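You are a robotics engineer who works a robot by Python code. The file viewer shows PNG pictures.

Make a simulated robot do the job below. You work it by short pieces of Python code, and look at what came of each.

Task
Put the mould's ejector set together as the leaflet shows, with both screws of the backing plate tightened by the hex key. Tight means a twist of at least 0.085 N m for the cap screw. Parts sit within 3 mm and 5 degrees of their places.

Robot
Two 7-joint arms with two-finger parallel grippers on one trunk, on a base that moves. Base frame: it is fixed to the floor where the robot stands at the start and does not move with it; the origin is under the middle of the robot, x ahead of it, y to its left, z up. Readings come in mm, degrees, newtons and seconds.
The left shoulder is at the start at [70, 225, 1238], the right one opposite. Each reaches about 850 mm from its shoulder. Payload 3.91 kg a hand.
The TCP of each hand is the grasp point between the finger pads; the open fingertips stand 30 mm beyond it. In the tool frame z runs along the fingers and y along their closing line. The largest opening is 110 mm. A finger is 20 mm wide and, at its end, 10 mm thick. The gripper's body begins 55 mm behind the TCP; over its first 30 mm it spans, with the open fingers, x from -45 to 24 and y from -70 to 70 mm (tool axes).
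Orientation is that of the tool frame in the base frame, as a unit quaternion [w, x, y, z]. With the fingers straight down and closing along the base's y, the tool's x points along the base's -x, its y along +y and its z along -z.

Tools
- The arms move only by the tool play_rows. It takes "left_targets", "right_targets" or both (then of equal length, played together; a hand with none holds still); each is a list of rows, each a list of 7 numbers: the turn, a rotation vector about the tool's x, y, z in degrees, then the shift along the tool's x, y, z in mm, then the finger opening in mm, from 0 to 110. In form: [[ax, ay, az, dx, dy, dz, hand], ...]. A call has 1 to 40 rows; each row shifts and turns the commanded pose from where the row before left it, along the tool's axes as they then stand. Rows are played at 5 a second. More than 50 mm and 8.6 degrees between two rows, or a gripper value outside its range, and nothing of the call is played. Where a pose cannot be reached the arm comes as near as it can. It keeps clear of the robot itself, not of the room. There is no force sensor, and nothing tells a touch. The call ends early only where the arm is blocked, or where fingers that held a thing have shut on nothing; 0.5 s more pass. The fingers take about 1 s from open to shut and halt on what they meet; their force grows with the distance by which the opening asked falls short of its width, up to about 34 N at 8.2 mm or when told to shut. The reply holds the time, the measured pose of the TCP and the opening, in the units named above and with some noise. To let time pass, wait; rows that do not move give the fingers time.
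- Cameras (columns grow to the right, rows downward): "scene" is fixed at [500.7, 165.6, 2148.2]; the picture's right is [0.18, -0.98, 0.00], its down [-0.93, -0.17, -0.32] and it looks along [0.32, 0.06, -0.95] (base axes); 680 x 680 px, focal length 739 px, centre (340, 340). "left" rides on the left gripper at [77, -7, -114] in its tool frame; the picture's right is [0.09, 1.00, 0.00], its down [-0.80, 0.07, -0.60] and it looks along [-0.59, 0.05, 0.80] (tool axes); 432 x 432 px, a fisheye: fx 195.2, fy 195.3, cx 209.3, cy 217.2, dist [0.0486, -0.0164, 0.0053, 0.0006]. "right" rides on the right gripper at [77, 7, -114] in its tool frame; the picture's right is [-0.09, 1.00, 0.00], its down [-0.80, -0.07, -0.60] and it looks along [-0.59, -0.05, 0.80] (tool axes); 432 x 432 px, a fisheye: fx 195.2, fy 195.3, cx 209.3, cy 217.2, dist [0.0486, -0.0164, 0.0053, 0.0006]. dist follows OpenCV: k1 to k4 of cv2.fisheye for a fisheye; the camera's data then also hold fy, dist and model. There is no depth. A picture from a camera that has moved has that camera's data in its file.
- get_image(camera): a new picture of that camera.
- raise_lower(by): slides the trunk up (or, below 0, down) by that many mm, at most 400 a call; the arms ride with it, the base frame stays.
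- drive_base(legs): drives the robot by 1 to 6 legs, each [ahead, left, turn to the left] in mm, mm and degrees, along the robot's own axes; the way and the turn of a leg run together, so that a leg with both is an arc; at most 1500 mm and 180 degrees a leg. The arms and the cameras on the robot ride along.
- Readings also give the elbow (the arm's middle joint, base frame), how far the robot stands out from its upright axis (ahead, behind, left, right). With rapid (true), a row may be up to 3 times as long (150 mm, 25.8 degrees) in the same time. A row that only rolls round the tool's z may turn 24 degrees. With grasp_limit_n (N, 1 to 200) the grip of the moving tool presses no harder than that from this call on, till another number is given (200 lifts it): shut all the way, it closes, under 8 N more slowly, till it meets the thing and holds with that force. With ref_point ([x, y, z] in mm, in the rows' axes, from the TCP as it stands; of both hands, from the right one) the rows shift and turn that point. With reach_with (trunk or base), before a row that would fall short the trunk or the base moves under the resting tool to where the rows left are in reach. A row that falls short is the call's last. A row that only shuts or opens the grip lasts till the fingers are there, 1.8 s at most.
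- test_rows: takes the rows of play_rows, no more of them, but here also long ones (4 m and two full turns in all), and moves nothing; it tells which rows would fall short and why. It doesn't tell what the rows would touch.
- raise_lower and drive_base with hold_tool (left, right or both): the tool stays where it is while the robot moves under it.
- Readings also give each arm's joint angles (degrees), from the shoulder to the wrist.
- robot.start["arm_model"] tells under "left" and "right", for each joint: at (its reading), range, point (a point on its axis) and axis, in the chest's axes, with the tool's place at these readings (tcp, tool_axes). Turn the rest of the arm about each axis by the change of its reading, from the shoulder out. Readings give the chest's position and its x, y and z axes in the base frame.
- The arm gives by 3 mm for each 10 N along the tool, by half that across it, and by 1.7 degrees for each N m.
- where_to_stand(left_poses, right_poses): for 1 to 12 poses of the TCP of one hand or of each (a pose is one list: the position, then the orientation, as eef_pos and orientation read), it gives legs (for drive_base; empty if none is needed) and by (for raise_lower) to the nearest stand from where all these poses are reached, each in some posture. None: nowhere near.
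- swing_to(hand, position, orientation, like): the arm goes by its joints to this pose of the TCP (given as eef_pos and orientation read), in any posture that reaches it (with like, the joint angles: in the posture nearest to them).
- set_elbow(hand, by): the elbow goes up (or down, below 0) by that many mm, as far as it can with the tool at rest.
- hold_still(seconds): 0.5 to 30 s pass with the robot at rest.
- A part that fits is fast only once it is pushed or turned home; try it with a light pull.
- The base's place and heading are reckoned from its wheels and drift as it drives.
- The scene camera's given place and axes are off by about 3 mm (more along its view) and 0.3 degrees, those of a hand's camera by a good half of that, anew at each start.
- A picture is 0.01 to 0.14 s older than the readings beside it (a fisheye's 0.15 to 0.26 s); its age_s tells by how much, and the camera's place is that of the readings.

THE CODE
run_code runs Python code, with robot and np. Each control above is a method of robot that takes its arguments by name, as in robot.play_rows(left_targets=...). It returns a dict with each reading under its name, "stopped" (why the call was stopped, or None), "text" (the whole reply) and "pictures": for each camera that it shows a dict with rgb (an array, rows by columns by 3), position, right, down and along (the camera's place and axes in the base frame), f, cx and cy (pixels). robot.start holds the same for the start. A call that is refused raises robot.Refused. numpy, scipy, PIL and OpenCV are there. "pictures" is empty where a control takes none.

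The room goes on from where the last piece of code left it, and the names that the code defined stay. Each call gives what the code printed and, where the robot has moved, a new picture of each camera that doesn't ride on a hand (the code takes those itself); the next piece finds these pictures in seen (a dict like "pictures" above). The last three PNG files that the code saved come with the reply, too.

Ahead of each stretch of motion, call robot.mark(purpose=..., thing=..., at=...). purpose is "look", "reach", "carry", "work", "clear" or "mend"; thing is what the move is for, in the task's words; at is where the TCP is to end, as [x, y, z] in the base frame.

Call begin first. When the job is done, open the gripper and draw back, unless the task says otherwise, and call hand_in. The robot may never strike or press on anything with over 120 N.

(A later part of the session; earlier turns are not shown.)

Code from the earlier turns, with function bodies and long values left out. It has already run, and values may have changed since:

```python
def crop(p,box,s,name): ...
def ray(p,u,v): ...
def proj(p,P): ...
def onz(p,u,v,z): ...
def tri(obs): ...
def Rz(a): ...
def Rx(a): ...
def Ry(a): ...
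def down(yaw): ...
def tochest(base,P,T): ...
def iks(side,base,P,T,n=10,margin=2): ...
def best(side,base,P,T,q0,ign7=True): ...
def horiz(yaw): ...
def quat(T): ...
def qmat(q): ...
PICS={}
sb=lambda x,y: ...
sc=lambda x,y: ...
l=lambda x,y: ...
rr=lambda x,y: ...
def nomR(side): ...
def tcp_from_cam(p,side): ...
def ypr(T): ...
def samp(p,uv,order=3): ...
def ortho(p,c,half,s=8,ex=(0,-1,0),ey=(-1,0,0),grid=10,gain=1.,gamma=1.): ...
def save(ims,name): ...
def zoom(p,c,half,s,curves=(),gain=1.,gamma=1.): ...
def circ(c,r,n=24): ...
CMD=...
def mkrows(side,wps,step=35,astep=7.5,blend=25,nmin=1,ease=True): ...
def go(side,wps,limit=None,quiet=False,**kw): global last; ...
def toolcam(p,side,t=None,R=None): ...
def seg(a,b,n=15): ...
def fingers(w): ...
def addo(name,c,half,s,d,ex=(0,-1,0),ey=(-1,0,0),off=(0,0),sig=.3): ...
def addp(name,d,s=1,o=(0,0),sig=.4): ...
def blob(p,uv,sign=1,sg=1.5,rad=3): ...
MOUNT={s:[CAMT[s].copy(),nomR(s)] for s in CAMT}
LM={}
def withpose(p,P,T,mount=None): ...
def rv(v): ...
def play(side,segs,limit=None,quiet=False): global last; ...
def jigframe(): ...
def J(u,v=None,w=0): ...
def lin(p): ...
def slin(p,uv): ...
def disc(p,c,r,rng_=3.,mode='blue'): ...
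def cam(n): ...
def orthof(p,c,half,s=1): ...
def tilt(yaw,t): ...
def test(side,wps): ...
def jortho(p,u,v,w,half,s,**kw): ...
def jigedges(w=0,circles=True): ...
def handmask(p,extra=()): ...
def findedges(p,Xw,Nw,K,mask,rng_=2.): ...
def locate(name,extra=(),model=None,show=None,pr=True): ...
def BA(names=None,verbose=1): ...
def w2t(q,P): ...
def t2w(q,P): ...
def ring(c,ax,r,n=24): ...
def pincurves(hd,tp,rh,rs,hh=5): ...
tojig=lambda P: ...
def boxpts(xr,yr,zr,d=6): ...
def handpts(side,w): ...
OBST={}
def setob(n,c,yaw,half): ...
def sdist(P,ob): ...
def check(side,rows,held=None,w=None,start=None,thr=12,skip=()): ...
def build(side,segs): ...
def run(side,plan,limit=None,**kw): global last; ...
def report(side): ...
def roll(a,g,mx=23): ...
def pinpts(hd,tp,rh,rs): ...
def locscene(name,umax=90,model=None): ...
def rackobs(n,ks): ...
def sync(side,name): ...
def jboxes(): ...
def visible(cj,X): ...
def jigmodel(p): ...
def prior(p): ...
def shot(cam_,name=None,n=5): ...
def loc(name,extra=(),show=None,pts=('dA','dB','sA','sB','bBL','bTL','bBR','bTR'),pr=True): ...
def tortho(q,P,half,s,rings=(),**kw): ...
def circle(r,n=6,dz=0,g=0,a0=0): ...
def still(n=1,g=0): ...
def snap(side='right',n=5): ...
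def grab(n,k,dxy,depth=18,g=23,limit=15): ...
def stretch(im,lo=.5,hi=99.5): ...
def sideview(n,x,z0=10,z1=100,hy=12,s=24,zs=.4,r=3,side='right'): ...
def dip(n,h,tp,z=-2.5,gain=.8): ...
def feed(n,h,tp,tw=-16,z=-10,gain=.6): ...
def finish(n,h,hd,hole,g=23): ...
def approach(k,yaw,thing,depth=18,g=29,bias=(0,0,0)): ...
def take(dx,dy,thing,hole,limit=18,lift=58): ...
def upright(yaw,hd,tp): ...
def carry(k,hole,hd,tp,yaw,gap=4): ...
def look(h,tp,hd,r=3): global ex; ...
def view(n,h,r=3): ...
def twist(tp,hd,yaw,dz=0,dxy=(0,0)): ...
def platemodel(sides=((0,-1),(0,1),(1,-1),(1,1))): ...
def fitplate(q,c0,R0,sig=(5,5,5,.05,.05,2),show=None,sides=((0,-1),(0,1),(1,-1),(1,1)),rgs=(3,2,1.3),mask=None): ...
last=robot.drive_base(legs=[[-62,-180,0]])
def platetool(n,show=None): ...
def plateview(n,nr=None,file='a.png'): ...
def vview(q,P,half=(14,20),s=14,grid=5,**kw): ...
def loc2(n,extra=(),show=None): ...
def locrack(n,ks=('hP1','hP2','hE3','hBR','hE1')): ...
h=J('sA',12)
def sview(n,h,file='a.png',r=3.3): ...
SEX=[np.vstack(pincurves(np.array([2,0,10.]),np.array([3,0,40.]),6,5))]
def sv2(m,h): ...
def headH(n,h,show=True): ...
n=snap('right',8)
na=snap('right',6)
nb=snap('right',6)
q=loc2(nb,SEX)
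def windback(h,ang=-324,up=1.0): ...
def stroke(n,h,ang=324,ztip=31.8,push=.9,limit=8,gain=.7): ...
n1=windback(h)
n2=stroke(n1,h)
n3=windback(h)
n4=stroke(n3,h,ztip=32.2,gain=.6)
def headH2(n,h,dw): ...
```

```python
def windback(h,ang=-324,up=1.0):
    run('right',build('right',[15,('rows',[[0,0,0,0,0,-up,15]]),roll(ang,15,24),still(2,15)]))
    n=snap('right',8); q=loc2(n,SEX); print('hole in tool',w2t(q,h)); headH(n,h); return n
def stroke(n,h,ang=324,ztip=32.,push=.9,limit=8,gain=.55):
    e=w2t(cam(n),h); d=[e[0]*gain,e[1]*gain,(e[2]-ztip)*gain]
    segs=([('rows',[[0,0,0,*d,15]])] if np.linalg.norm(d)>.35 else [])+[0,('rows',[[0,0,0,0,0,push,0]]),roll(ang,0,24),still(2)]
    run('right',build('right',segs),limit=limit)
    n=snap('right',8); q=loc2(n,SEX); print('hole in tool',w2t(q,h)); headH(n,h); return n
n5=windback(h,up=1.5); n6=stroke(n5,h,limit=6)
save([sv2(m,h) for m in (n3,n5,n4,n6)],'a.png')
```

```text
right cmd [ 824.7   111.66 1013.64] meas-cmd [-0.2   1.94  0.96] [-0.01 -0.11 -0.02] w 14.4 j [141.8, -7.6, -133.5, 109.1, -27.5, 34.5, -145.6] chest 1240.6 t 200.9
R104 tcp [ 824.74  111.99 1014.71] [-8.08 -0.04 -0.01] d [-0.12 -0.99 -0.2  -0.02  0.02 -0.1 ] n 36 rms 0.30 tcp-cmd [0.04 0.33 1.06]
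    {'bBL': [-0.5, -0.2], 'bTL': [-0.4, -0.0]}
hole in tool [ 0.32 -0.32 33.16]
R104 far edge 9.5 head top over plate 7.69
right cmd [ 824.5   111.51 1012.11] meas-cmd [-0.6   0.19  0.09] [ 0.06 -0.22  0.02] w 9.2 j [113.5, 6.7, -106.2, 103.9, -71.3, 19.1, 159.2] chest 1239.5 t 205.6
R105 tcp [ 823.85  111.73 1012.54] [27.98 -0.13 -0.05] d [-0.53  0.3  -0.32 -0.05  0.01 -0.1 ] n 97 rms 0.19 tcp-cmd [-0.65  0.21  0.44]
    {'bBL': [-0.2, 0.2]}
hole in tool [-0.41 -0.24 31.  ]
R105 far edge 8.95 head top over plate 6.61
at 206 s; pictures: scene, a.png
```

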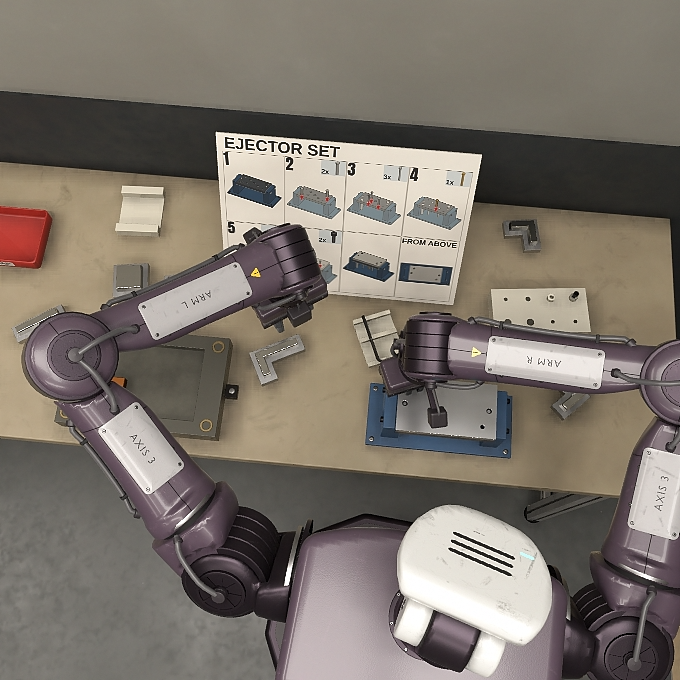

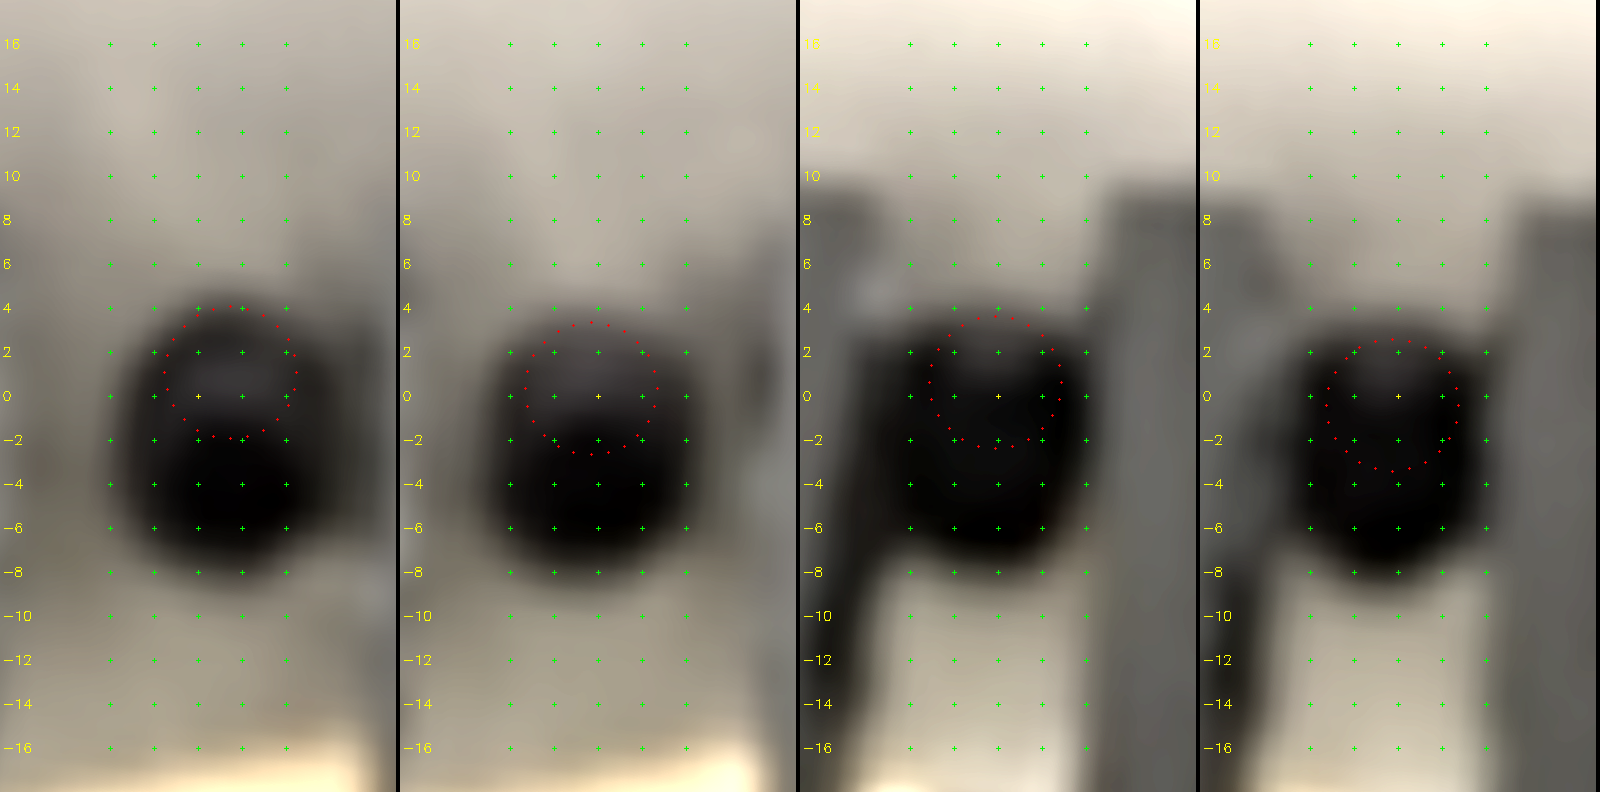

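```python
n7=windback(h,ang=-180,up=1.2)
def edges4(n,h):
    q=cam(n); d=(h-q['position'])*[1,1,0]; D_=np.linalg.norm(d); d/=D_; Z=q['position'][2]-h[2]; e=np.cross(d,[0,0,1.]); out=[]
    for o,a,b,rg in ((0,d,e,(6,13)),(0,-d,e,(2,7)),(2.8,e,d,(3,6)),(2.8,-e,d,(3,6))):
        s=np.arange(*rg,.02); v=np.mean([slin(q,proj(q,h+o*d+s[:,None]*a+b*t)).sum(1) for t in (-.8,0,.8)],0); out.append(s[np.gradient(v).argmax()])
    print(n,'far,near,right,left',np.round(out,2),'tan',round(D_/Z,3),'dir',d.round(2))
for m in ('R96','R97',n1,n3,n5,n6,n7): edges4(m,h)
save([sv2(m,h) for m in (n6,n7)],'a.png'); crop(PICS[n7],(0,0,432,300),3,'b.png')
```

```text
right cmd [ 824.5   111.51 1013.31] meas-cmd [-0.1   0.29  0.89] [-0.19 -0.17  0.02] w 15.0 j [136.1, -3.3, -127.8, 108.1, -38.7, 32.4, -7.1] chest 1239.4 t 208.6
R106 tcp [ 824.78  111.05 1014.69] [-151.83    0.11    0.23] d [-0.85 -0.98 -0.11 -0.02 -0.02  0.02] n 65 rms 0.19 tcp-cmd [ 0.28 -0.46  1.38]
    {'bBL': [0.1, -0.1], 'bTL': [-0.1, 0.2]}
hole in tool [-0.08 -0.89 33.13]
R106 far edge 9.05 head top over plate 6.96
R96 far,near,right,left [10.88  3.62  4.68  5.36] tan 0.511 dir [ 0.95 -0.32 -0.  ]
R97 far,near,right,left [10.92  4.16  4.66  5.6 ] tan 0.531 dir [ 0.99 -0.16 -0.  ]
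R100 far,near,right,left [10.76  4.22  5.06  5.5 ] tan 0.531 dir [ 0.97 -0.23 -0.  ]
R102 far,near,right,left [9.8  3.86 5.32 5.98] tan 0.526 dir [ 0.98 -0.2  -0.  ]
R104 far,near,right,left [9.48 3.92 4.74 5.66] tan 0.522 dir [ 0.97 -0.24 -0.  ]
R105 far,near,right,left [8.94 4.4  4.76 5.08] tan 0.537 dir [ 0.92  0.38 -0.  ]
R106 far,near,right,left [9.06 4.24 5.   5.14] tan 0.521 dir [-0.92 -0.39 -0.  ]
at 209 s; pictures: scene, a.png, b.png
```

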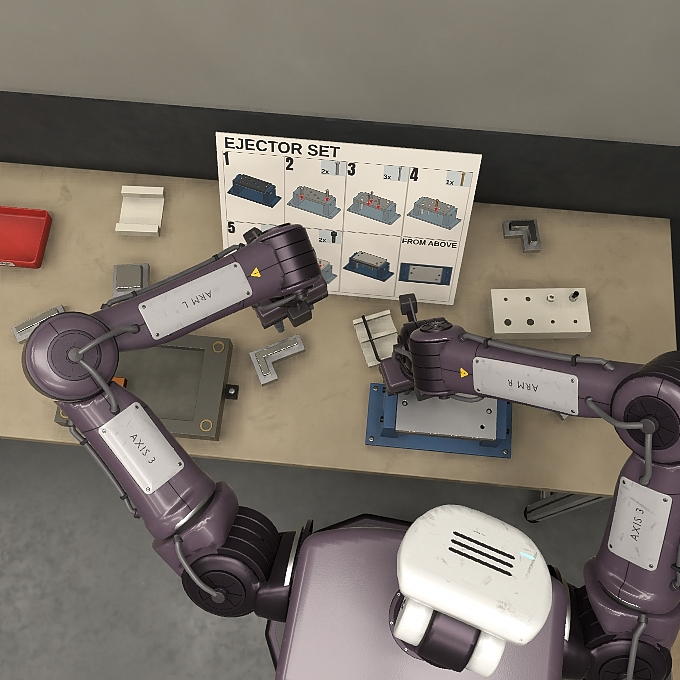

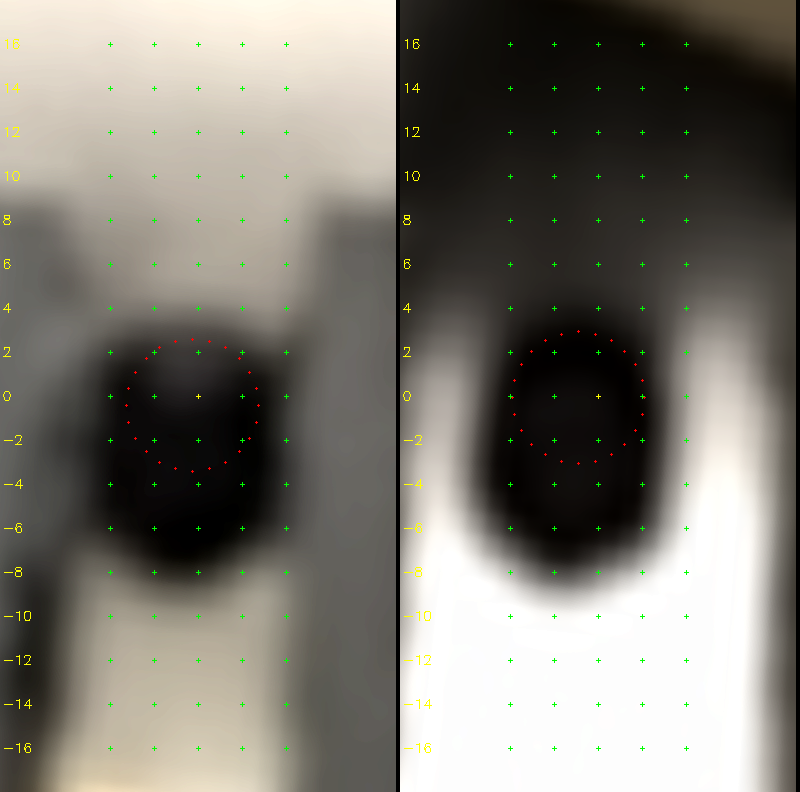

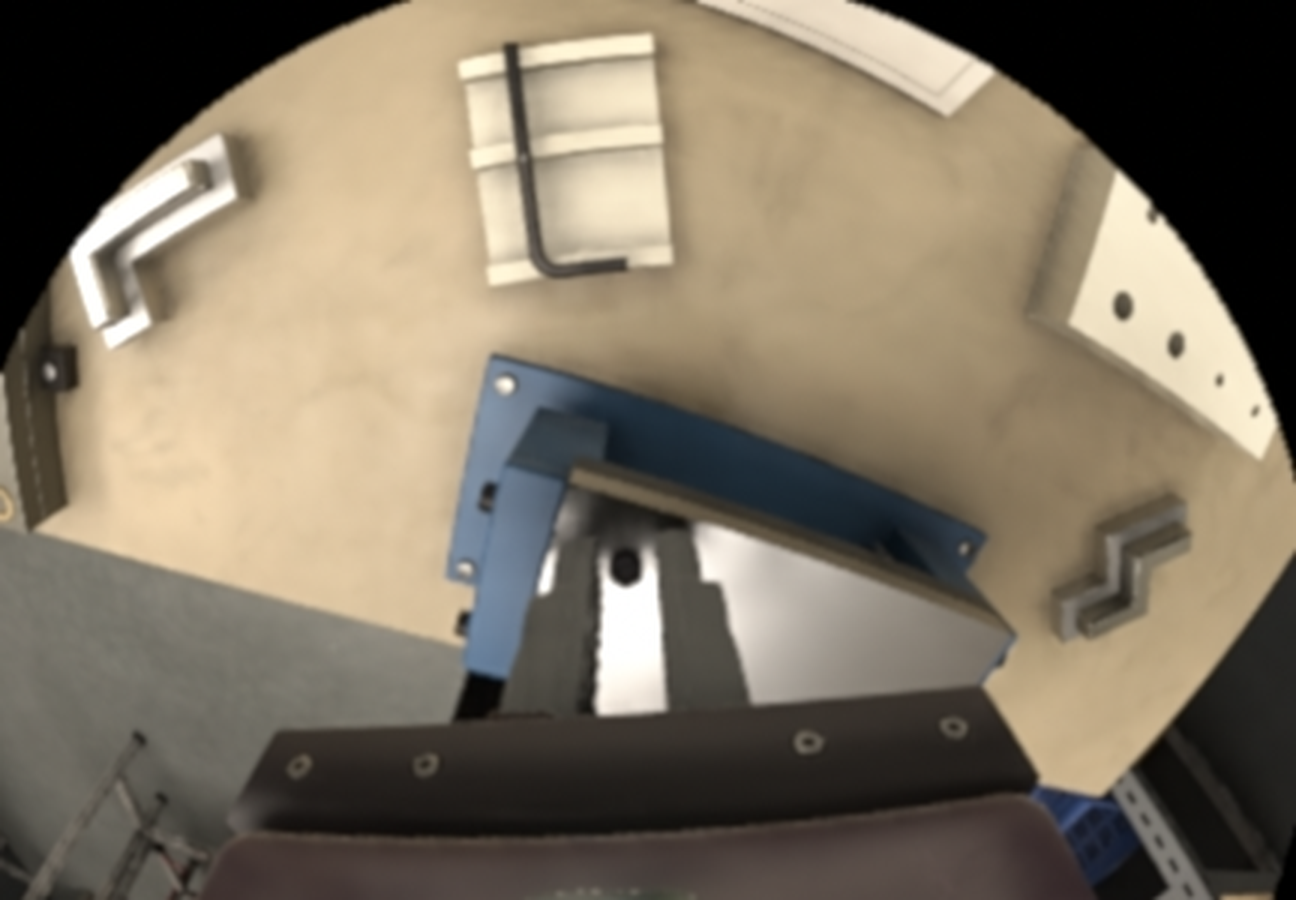

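```python
n8=stroke(n7,h,ang=150,limit=5,push=.4,ztip=31.8)
edges4(n8,h)
obs=[]
for m in ('R38','R39','R30','R73','R4','R40','R87'):
    q=cam(m); uv=proj(q,LM['S2']-[0,0,2]); d=np.linalg.norm(q['position']-LM['S2'])
    if not handmask(q)[int(uv[1]),int(uv[0])]: continue
    b=blob(q,uv,-1,3.3*195/d,4); obs.append((q,*b)); print(m,onz(q,*b,934.5))
    uv=proj(q,LM['S1']-[0,0,2]); b=blob(q,uv,-1,3.3*195/d,4); print('   S1',onz(q,*b,934.5))
print(tri(obs))
save([sv2(m,h) for m in (n7,n8)],'a.png')
```

```text
right cmd [ 824.23  111.93 1012.17] meas-cmd [-0.03 -0.53  0.43] [ 0.1   0.06 -0.26] w 9.1 j [116.3, 6.0, -109.2, 104.3, -67.7, 21.3, 130.6] chest 1239.4 t 211.9
R107 tcp [ 824.24  111.13 1012.7 ] [57.81  0.13  0.13] d [-0.26 -0.15 -0.8  -0.09  0.09 -0.05] n 141 rms 0.18 tcp-cmd [ 0.01 -0.8   0.52]
    {}
hole in tool [-0.66  0.1  31.15]
R107 far edge 8.8 head top over plate 6.43
R107 far,near,right,left [8.82 4.5  5.7  4.9 ] tan 0.531 dir [ 0.6  0.8 -0. ]
R38 [1061.4  -147.85  934.5 ]
   S1 [1053.35 -109.25  934.5 ]
R39 [1061.87 -148.9   934.5 ]
   S1 [1053.82 -109.66  934.5 ]
R30 [1062.03 -149.17  934.5 ]
   S1 [1053.05 -110.53  934.5 ]
R73 [1060.97 -149.04  934.5 ]
   S1 [1053.04 -109.81  934.5 ]
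R4 [1059.16 -148.99  934.5 ]
   S1 [1051.63 -109.73  934.5 ]
R40 [1060.6  -149.41  934.5 ]
   S1 [1052.28 -109.96  934.5 ]
(array([1061.4 , -149.67,  932.16]), array([ 0.16,  1.01, -0.81,  0.05, -1.22, -0.92, -0.54,  0.32, -1.71, -0.15,  0.46, -0.62]))
at 212 s; pictures: scene, a.png
```

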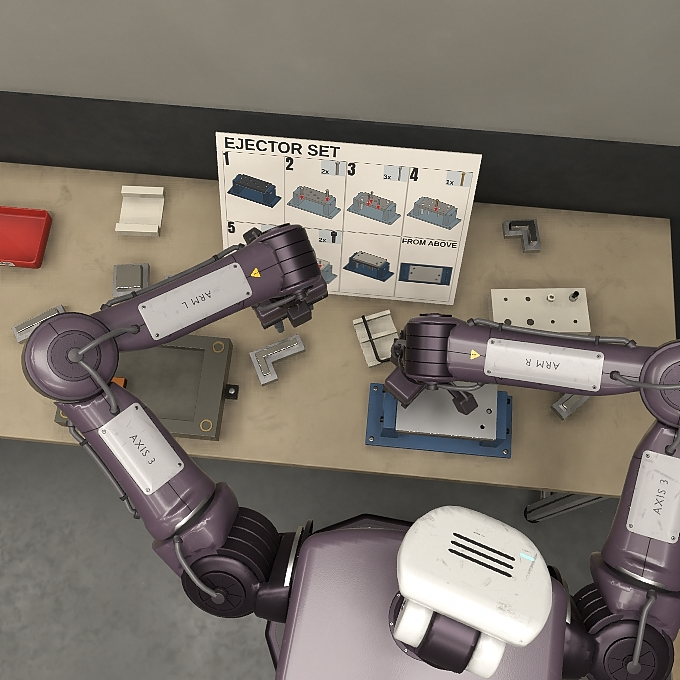

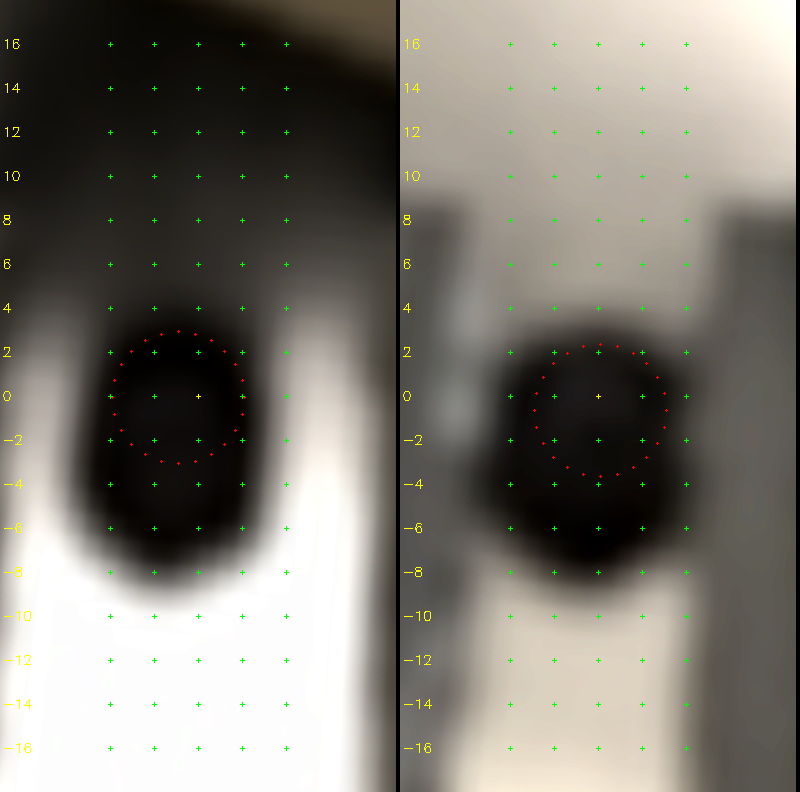

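```python
YAW_A=57.8
LM['S2']=np.array([1060.6,-149.1,937.])
robot.mark(purpose='clear',thing='first cap screw',at=(h+[0,0,55]).tolist())
sync('right',n8)
run('right',build('right',[20]))
setob('scA',J('sA',15),0,(5,5,3.5))
T=down(-160); G=LM['S2']+[0,0,30-8.5]; P=CMD['right'][0]
plan=build('right',[([(P+[2,-2,30],down(64),22),(G+[-30,30,70],down(185),22),(G+[0,0,26],T,22)],dict(step=42,astep=8.3,blend=22)),([(G+[0,0,1],T,22)],dict(step=12)),still(2,22)])
o=check('right',plan[0]); assert all(v[0]>3 or v[1]==0 for v in o.values())
robot.mark(purpose='reach',thing='second cap screw',at=G.tolist()); run('right',plan)
n=snap('right',8); q=locrack(n,('hP1','hP2','hE3','hBR','hE1','hE2')); print('screw in tool',w2t(q,LM['S2']))
save([zoom(q,(205,170),(70,80),5,[circ(LM['S2'],5,12)]),sv2(n,LM['S2'])],'a.png')
```

```text
right cmd [ 824.24  111.13 1012.7 ] meas-cmd [ 0.06  0.67 -1.1 ] [ 0.16 -0.64  0.44] w 20.3 j [116.5, 6.0, -109.2, 104.7, -67.5, 20.7, 130.5] chest 1239.8 t 212.9
rows 25 clearance {('fing', 'bplate'): (7.5, 0), ('fing', 'scA'): (3.3, 0), ('fing', 'S2'): (4.3, 24)} end [1060.6 -149.1  959.5]
right cmd [1060.6 -149.1  959.5] meas-cmd [2.6 2.5 1.5] [-0.13 -0.6   0.28] w 23.1 j [105.3, 19.1, -129.3, 58.1, -66.9, 29.4, -69.7] chest 1239.7 t 217.9
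R108 [1063.09 -148.17  961.07] [-0.78 -1.38 -0.35 -0.08  0.03 -0.14] [[-0.1, 0.0], [0.1, 0.2], [0.0, -0.6], [0.2, 0.1], [-0.3, 0.3]]
screw in tool [-2.89 -0.12 24.04]
at 218 s; pictures: scene, a.png
```

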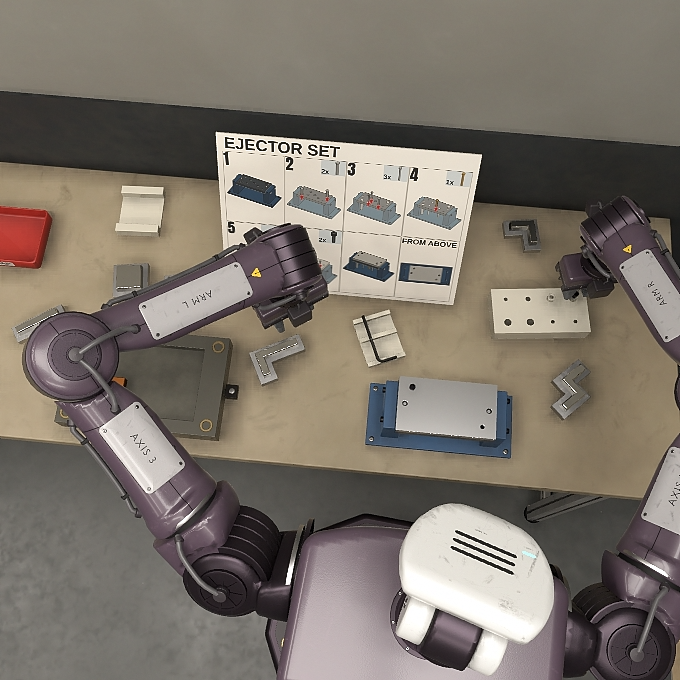

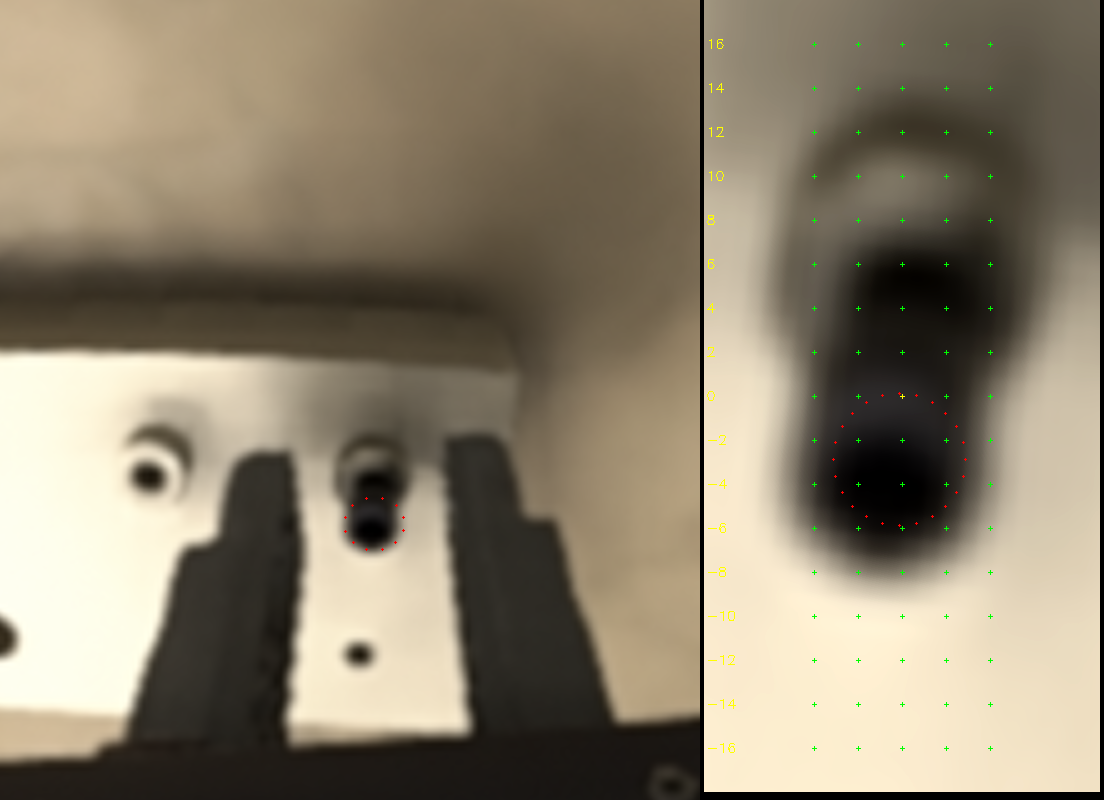

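```python
run('right',build('right',[('rows',[[0,0,0,-2.9,-.5,2.5,22]]),0]),limit=16); n1=snap('right',6)
q1=locrack(n1,('hP1','hP2','hE3','hBR','hE1')); print('screw in tool',w2t(q1,LM['S2']))
assert last['right_grip_width']>7.5 and w2t(q1,LM['S2'])[2]<23
robot.mark(purpose='carry',thing='second cap screw',at=J('sB',45).tolist())
P,T,_=CMD['right']
run('right',build('right',[([(P+[0,0,30],T,0)],dict(step=10)),still(1)])); n2=snap('right',10)
tc1=toolcam(PICS[n1],'right',*MOUNT['right']); tc2=toolcam(PICS[n2],'right',*MOUNT['right'])
save([zoom(tc1,(209,185),(20,30),13,gamma=.6),zoom(tc2,(209,185),(20,30),13,gamma=.6),sideview(n2,0,5,65,hy=10,s=22,zs=.6)],'a.png')
```

```text
right cmd [1057.7  -149.62  957.  ] meas-cmd [1.8  3.02 1.2 ] [-0.19 -0.27  0.28] w 8.6 j [105.3, 19.6, -129.1, 59.2, -66.9, 28.9, -69.4] chest 1239.7 t 219.7
R109 [1060.06 -149.06  958.74] [-0.56 -2.25 -0.04 -0.06  0.03 -0.1 ] [[-0.1, 0.0], [-0.0, -0.0], [0.1, -0.5], [0.3, 0.1], [-0.2, 0.3]]
screw in tool [ 0.4   0.1  21.74]
right cmd [1057.7  -149.62  987.  ] meas-cmd [1.8  2.82 1.6 ] [-0.05 -0.36  0.28] w 8.5 j [108.3, 19.4, -129.0, 59.1, -69.7, 30.8, -70.6] chest 1239.7 t 220.8
at 221 s; pictures: scene, a.png
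```

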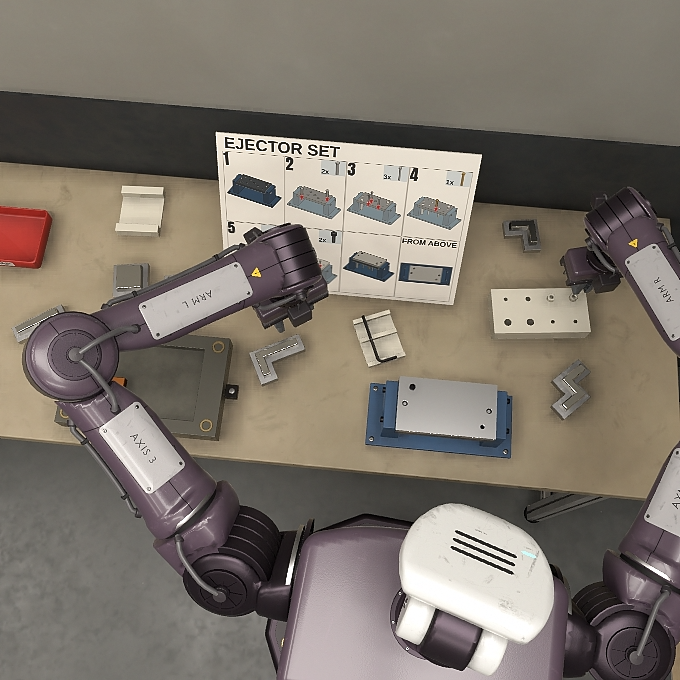

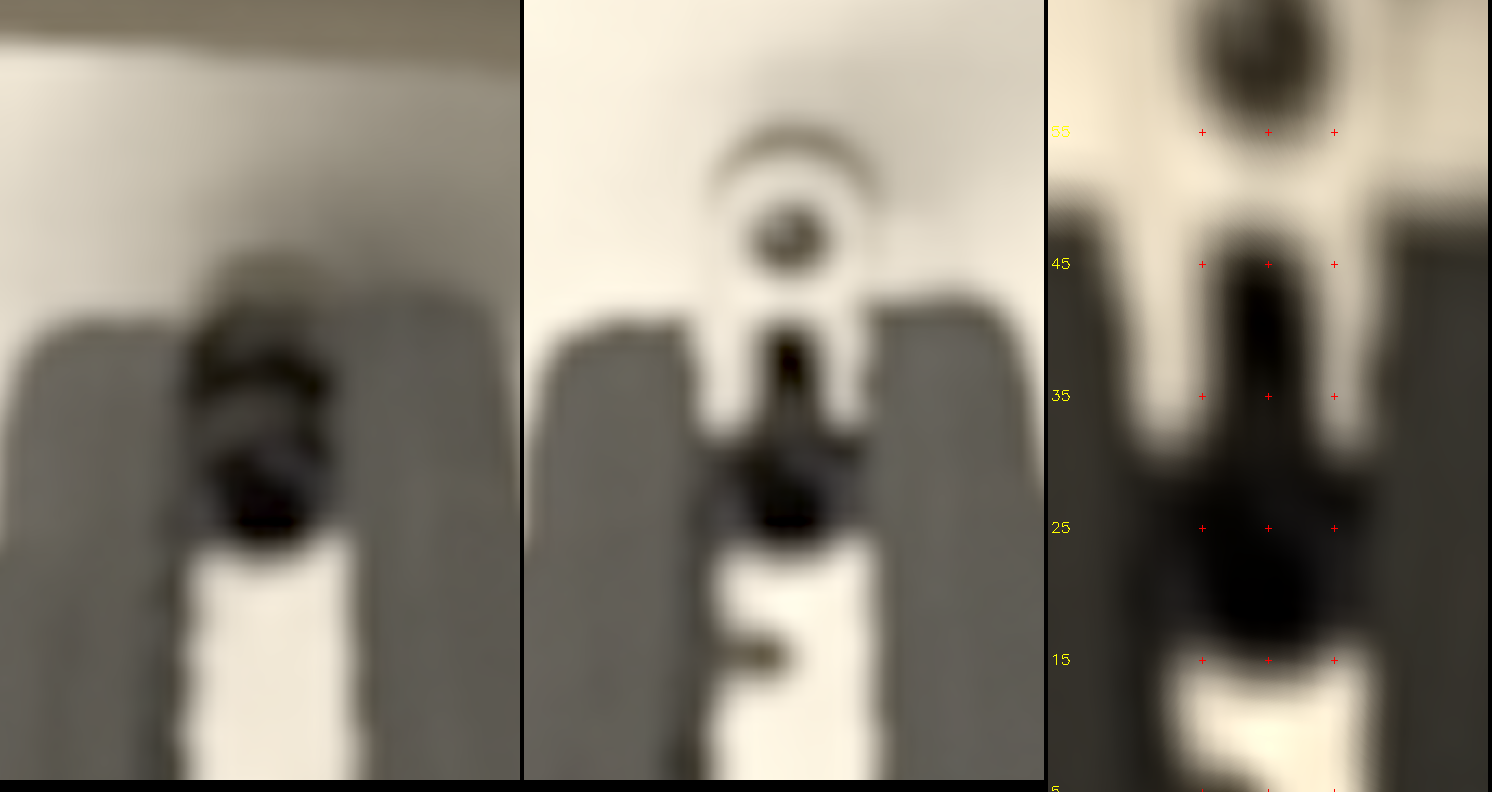

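```python
hd=np.array([-.3,0,21.7]); tp=np.array([-.7,-.2,43.7]); OBST.pop('S2',None)
q=locrack(n2,('hP1','hP2','hE3','hBR','hE1')); sync('right',n2)
h=J('sB',12); T1=down(-25); Ph=h+[0,0,6]-T1@tp; P,T,_=CMD['right']
plan=build('right',[([(P+[-30,14,55],down(-140),None),(Ph+[0,0,20],T1,None),(Ph,T1,None)],dict(step=36,astep=8.3,blend=25)),still(2)])
o=check('right',plan[0],pinpts(hd,tp,5,3),w=9); assert all(v[0]>3 for v in o.values())
run('right',plan)
SEX=[np.vstack(pincurves(hd,tp,7,6))]
n=snap('right',8); q=loc2(n,SEX,show='b.png'); print('tip-hole',t2w(q,tp)-h,'hole in tool',w2t(q,h))
save([sv2(n,h),sideview(n,0,5,65,hy=10,s=22,zs=.6)],'a.png')
```

```text
R110 [1061.91 -148.71  988.65] [ 0.77 -1.94  0.02 -0.06  0.02 -0.11] [[-0.1, -0.0], [-0.1, 0.0], [0.1, -0.5], [0.3, 0.1], [-0.1, 0.4]]
rows 20 clearance {('held', 'bplate'): (5.9, 17)} end [ 780.23   -8.09 1031.25]
right cmd [ 780.23   -8.09 1031.25] meas-cmd [-2.53  1.79  1.75] [0.3  0.29 0.18] w 8.5 j [134.1, 25.6, -121.4, 130.0, -57.0, 23.9, -144.4] chest 1239.0 t 225.2
R111 tcp [ 777.37   -7.53 1032.13] [-24.96   0.31   0.1 ] d [-0.72 -1.01 -1.53 -0.06 -0.03 -0.18] n 145 rms 0.24 tcp-cmd [-2.85  0.57  0.88]
    {'bBL': [-0.0, 0.3], 'bBR': [-0.0, 0.4]}
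tip-hole [-3.03  0.74  6.88] hole in tool [-3.8   0.4  50.56]
at 225 s; pictures: scene, b.png, a.png
```

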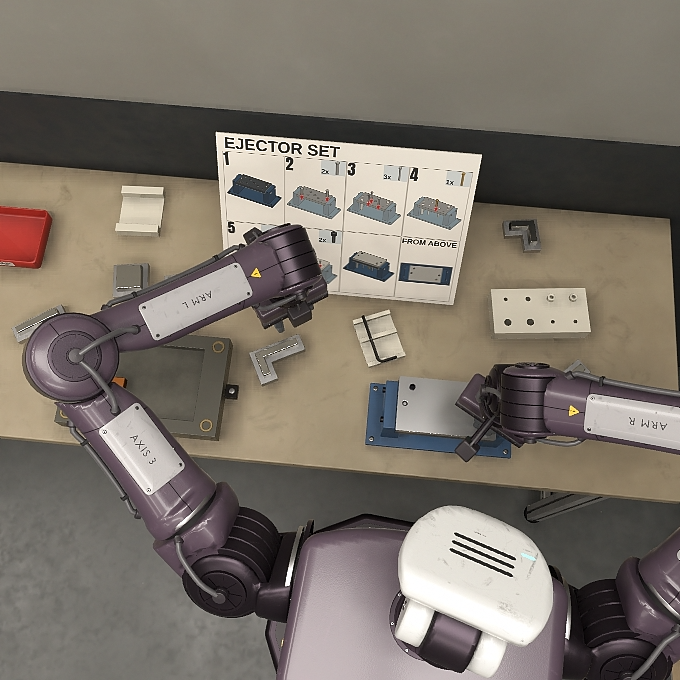

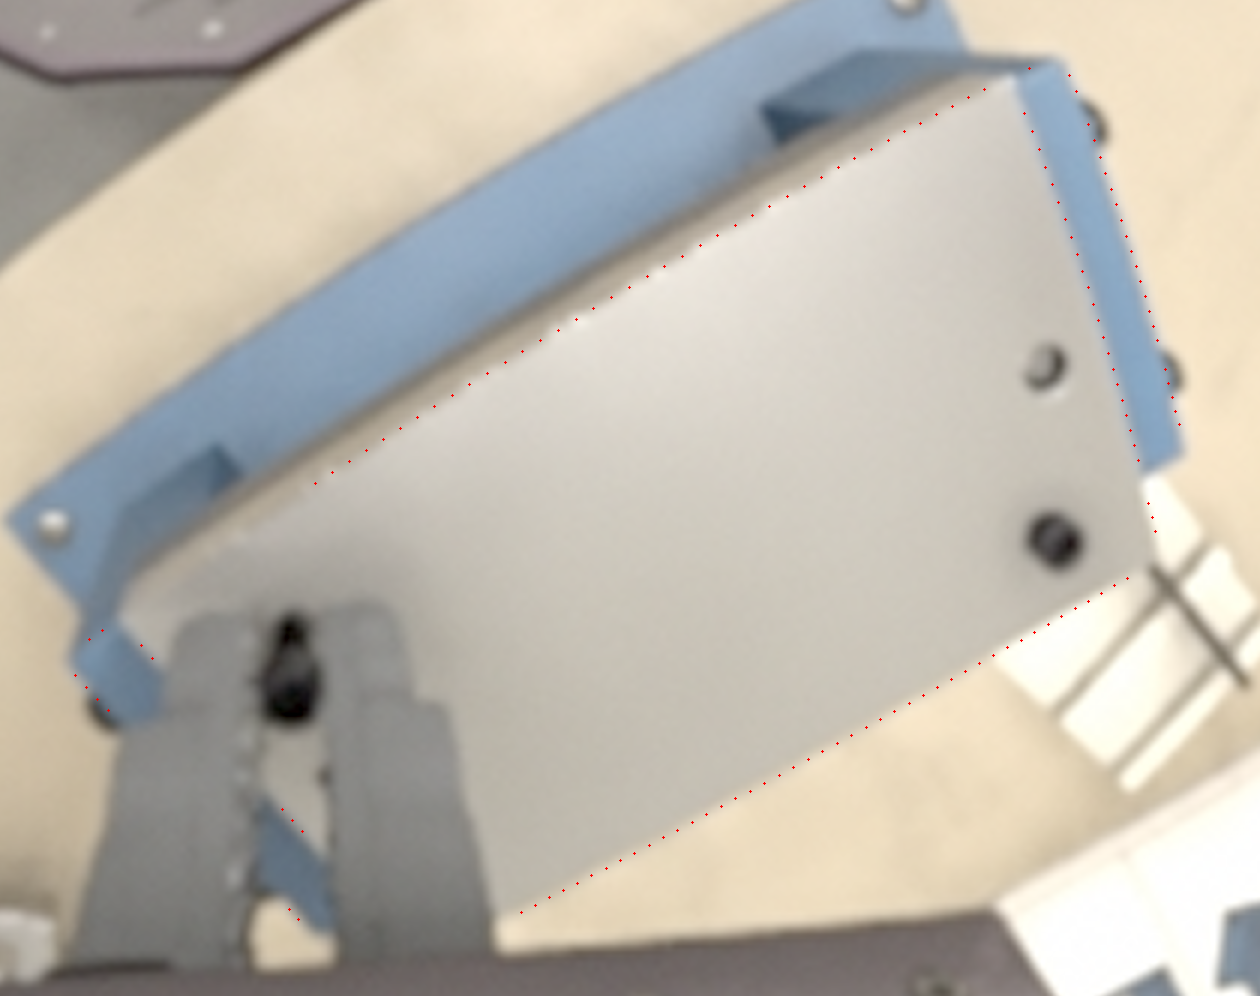

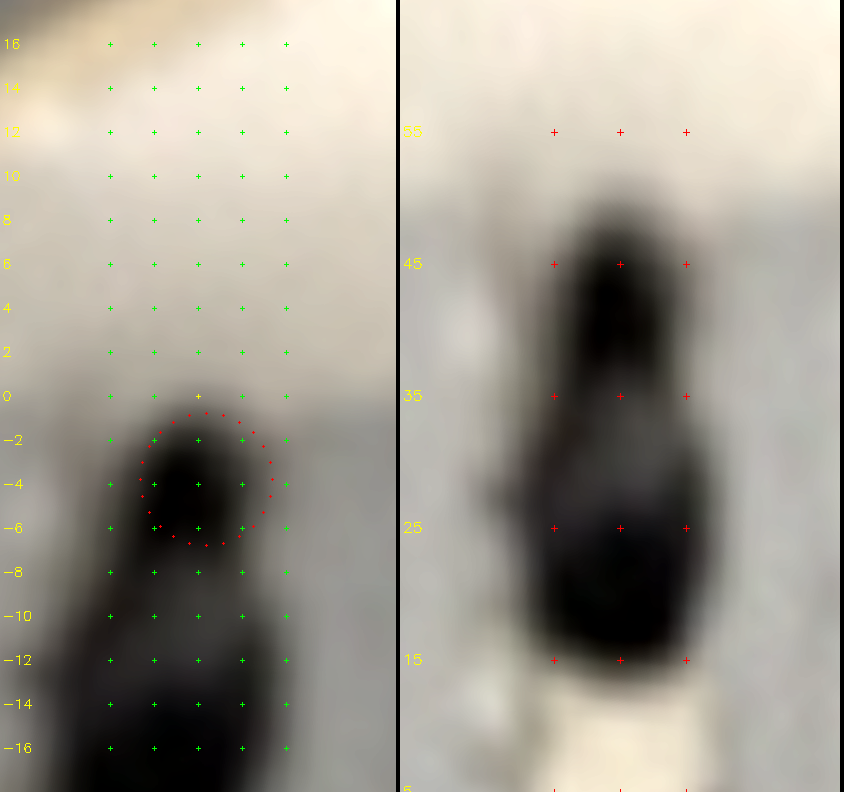

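```python
run('right',build('right',[('rows',[[0,0,0,-2.7,0.1,4,0]]),still(2)]))
n0=n; n=snap('right',8); q=loc2(n,SEX); print('tip-hole',t2w(q,tp)-h,'hole in tool',w2t(q,h))
save([sv2(n0,h),sv2(n,h),sideview(n,0,5,65,hy=10,s=22,zs=.6)],'a.png')
```

```text
right cmd [ 782.72   -9.14 1027.25] meas-cmd [-3.72  0.24  1.35] [0.3  0.29 0.18] w 8.5 j [133.6, 25.6, -122.0, 129.7, -56.8, 23.1, -144.9] chest 1239.0 t 225.9
R112 tcp [ 779.86   -9.04 1027.82] [-25.04   0.35   0.1 ] d [ 0.08 -0.75 -1.1  -0.1  -0.04 -0.24] n 145 rms 0.20 tcp-cmd [-2.85  0.1   0.57]
    {'bBL': [0.1, 0.4], 'bBR': [0.0, 0.4]}
tip-hole [-0.58 -0.76  2.57] hole in tool [-0.92  0.73 46.27]
at 226 s; pictures: scene, a.png
```

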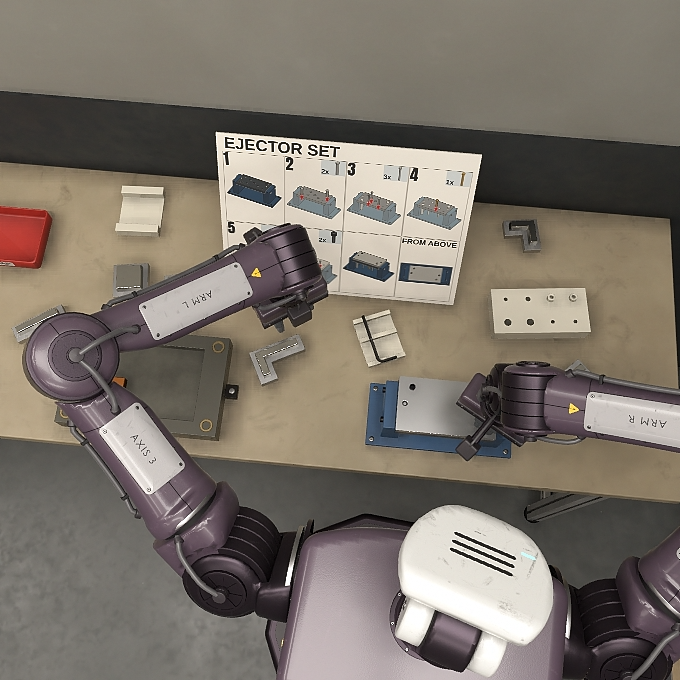

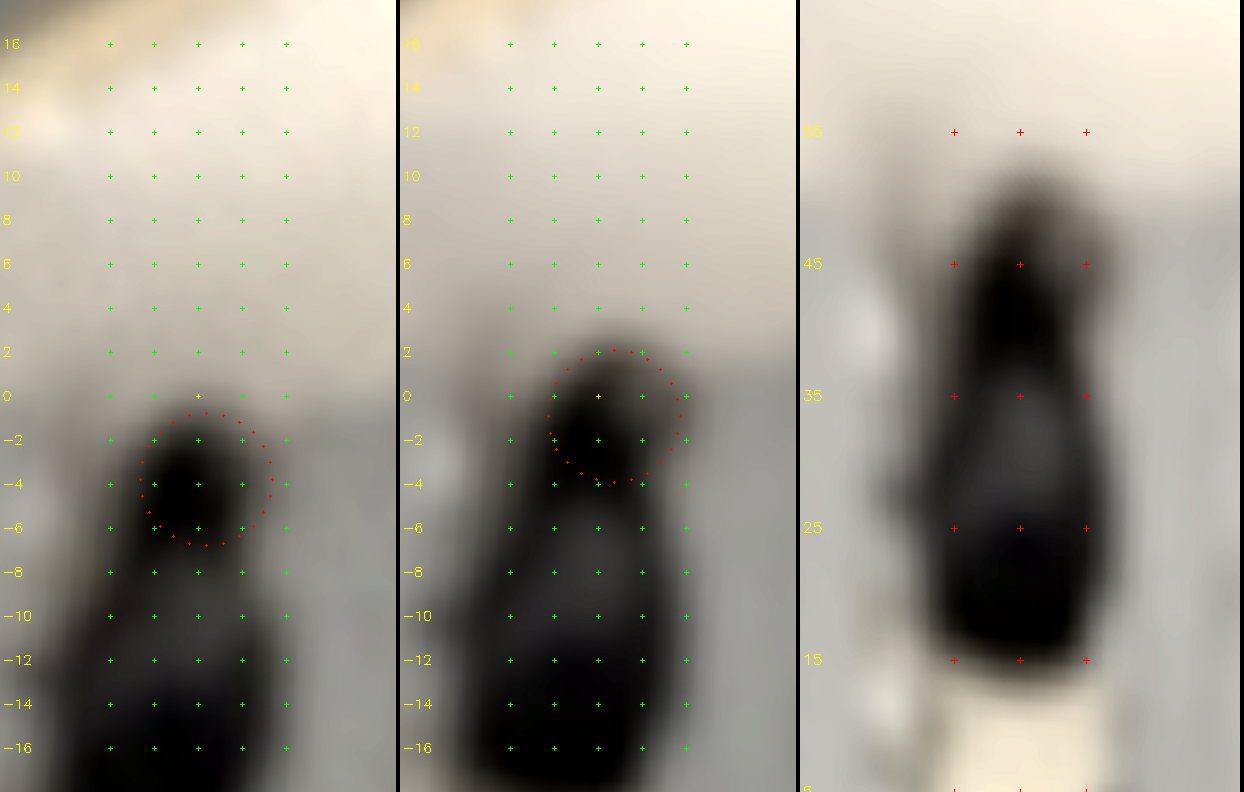

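```python
run('right',build('right',[('rows',[[0,0,0,-.05,.95,.5,0],[0,0,0,0,0,1,0],[0,0,0,0,0,2,0],[0,0,0,0,0,2,0]]),still(2)]))
n0=n; n=snap('right',8); q=loc2(n,SEX); print('tip-hole',t2w(q,tp)-h,'hole in tool',w2t(q,h))
save([sv2(n0,h),sv2(n,h),sideview(n0,0,5,65,hy=9,s=22,zs=.6),sideview(n,0,5,65,hy=9,s=22,zs=.6)],'a.png')
```

```text
right cmd [ 783.16   -8.3  1021.75] meas-cmd [-2.66  0.9  -0.05] [0.19 0.31 0.18] w 8.5 j [132.7, 25.1, -122.4, 129.4, -56.5, 22.2, -144.9] chest 1239.0 t 227.2
R113 tcp [ 780.65   -7.98 1022.02] [-24.98   0.39   0.05] d [-0.57 -0.82 -0.68 -0.08 -0.01 -0.19] n 137 rms 0.22 tcp-cmd [-2.52  0.33  0.27]
    {'bBL': [-0.0, 0.4], 'bBR': [-0.1, 0.3]}
tip-hole [ 0.17  0.27 -3.23] hole in tool [-0.64 -0.52 40.47]
at 227 s; pictures: scene, a.png
```

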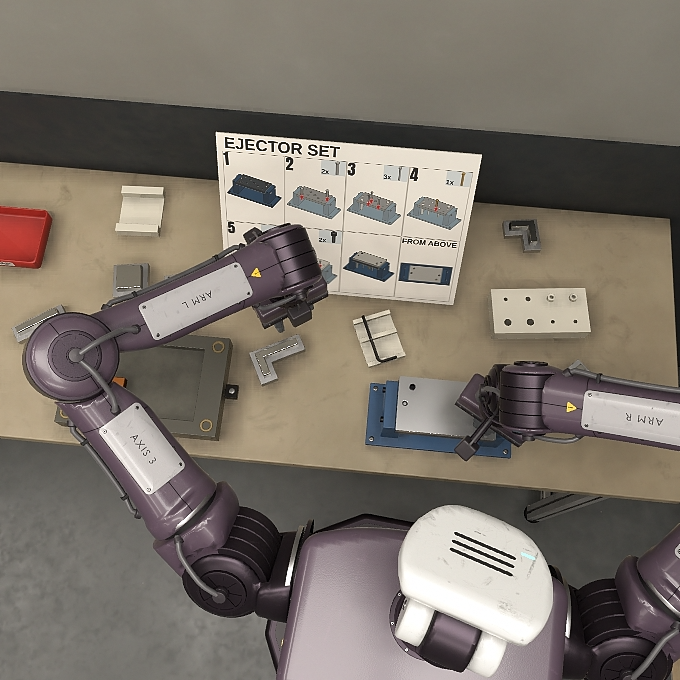

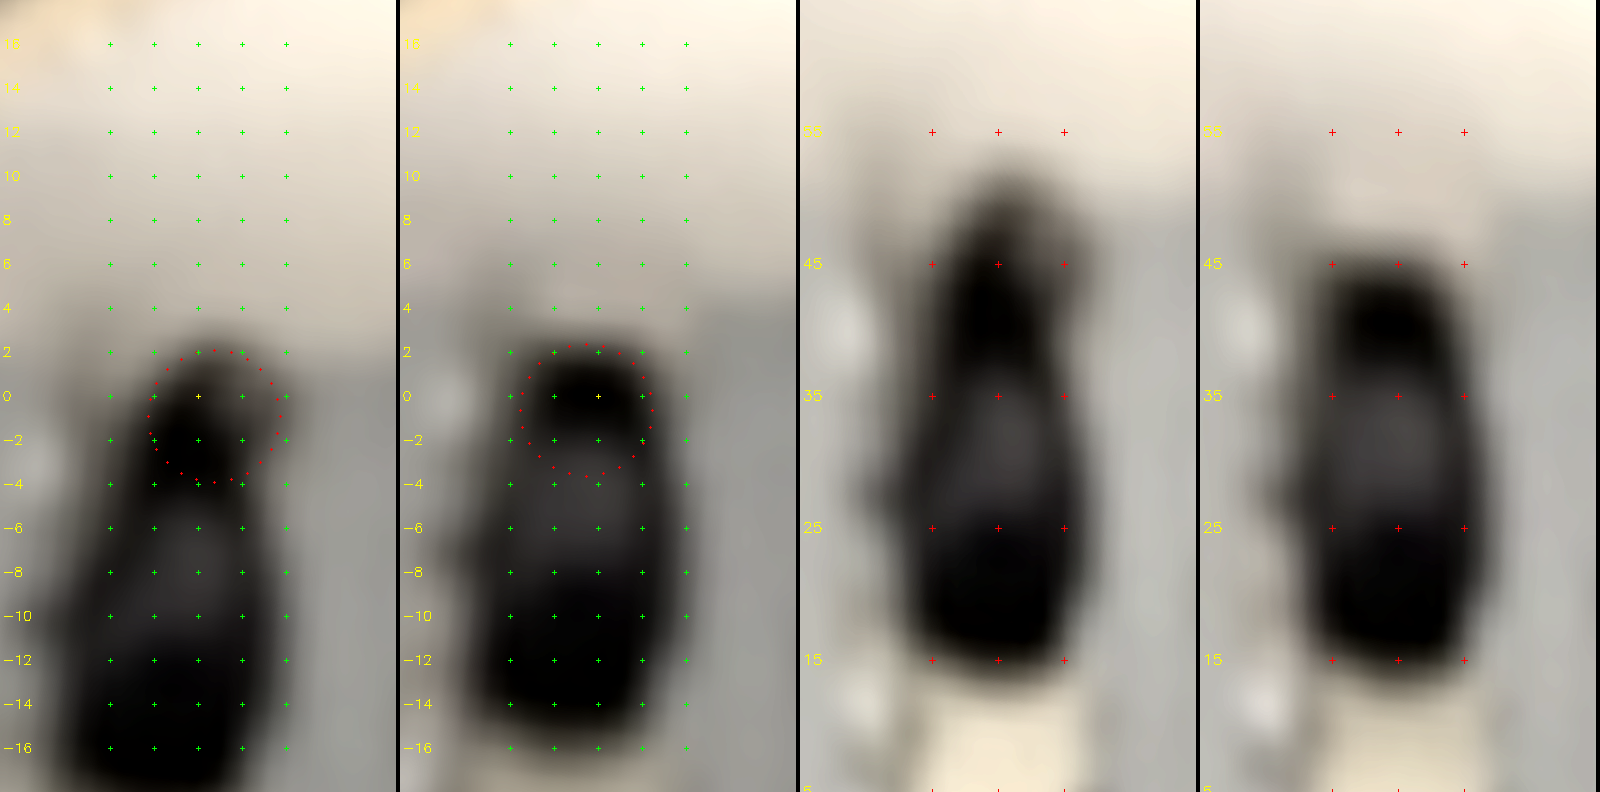

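```python
run('right',build('right',[('rows',[[0,0,0,0,-.2,2.5,0],[0,0,0,-.1,-.1,3.5,0],[0,0,0,-.1,0,2.5,0],[0,0,0,-.1,0,1.1,0]]),still(2)]))
n0=n; n=snap('right',8); q=loc2(n,SEX); d=t2w(q,tp)-h; print('tip-hole',d,'hole in tool',w2t(q,h)); H=headH(n,h)
assert H<11
robot.mark(purpose='work',thing='second cap screw',at=(h+[0,0,31]).tolist())
run('right',build('right',[roll(300,0,24),still(2)]),limit=8)
n1=snap('right',8); q=loc2(n1,SEX); print('hole in tool',w2t(q,h)); headH(n1,h)
save([sv2(m,h) for m in (n0,n,n1)],'a.png')
```

```text
right cmd [ 783.31   -8.7  1012.15] meas-cmd [-3.21  0.7   1.15] [0.19 0.31 0.18] w 8.5 j [131.3, 24.4, -123.1, 129.0, -56.0, 20.6, -144.9] chest 1239.0 t 228.5
R114 tcp [ 781.08   -7.95 1012.55] [-25.03   0.39  -0.04] d [-0.12 -0.28 -0.77 -0.08 -0.05 -0.28] n 135 rms 0.22 tcp-cmd [-2.23  0.75  0.4 ]
    {'bBL': [-0.0, 0.4], 'bBR': [0.0, 0.2]}
tip-hole [  0.57   0.24 -12.7 ] hole in tool [-0.2  -0.67 31.  ]
R114 far edge 11.75 head top over plate 11.19
Traceback (most recent call last):
  File "code134", line 3, in <module>
    assert H<11
           ^^^^
AssertionError
at 229 s; pictures: scene
```

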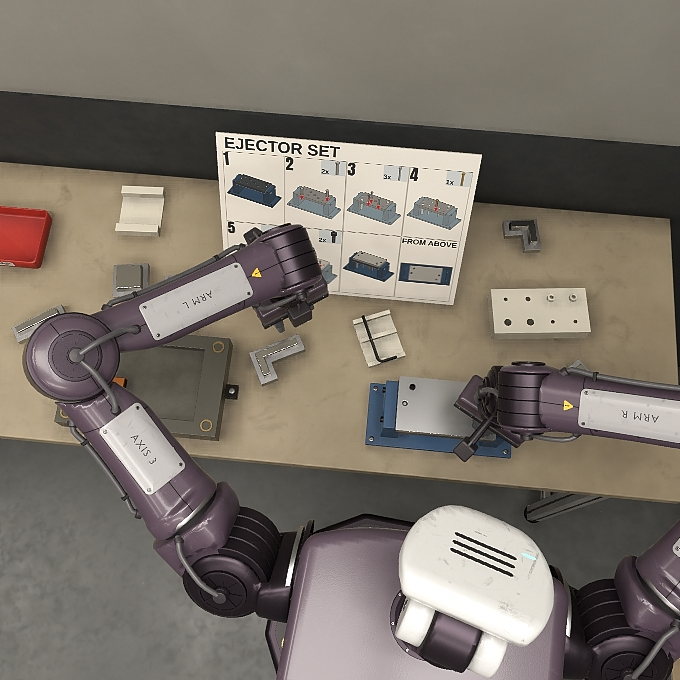

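```python
edges4(n,h)
save([sv2(n0,h),sv2(n,h),sideview(n0,0,5,65,hy=9,s=22,zs=.6),sideview(n,0,5,65,hy=9,s=22,zs=.6)],'a.png')
```

```text
R114 far,near,right,left [11.72  3.76  5.98  5.66] tan 0.524 dir [ 0.86 -0.51 -0.  ]
at 229 s; pictures: a.png
```

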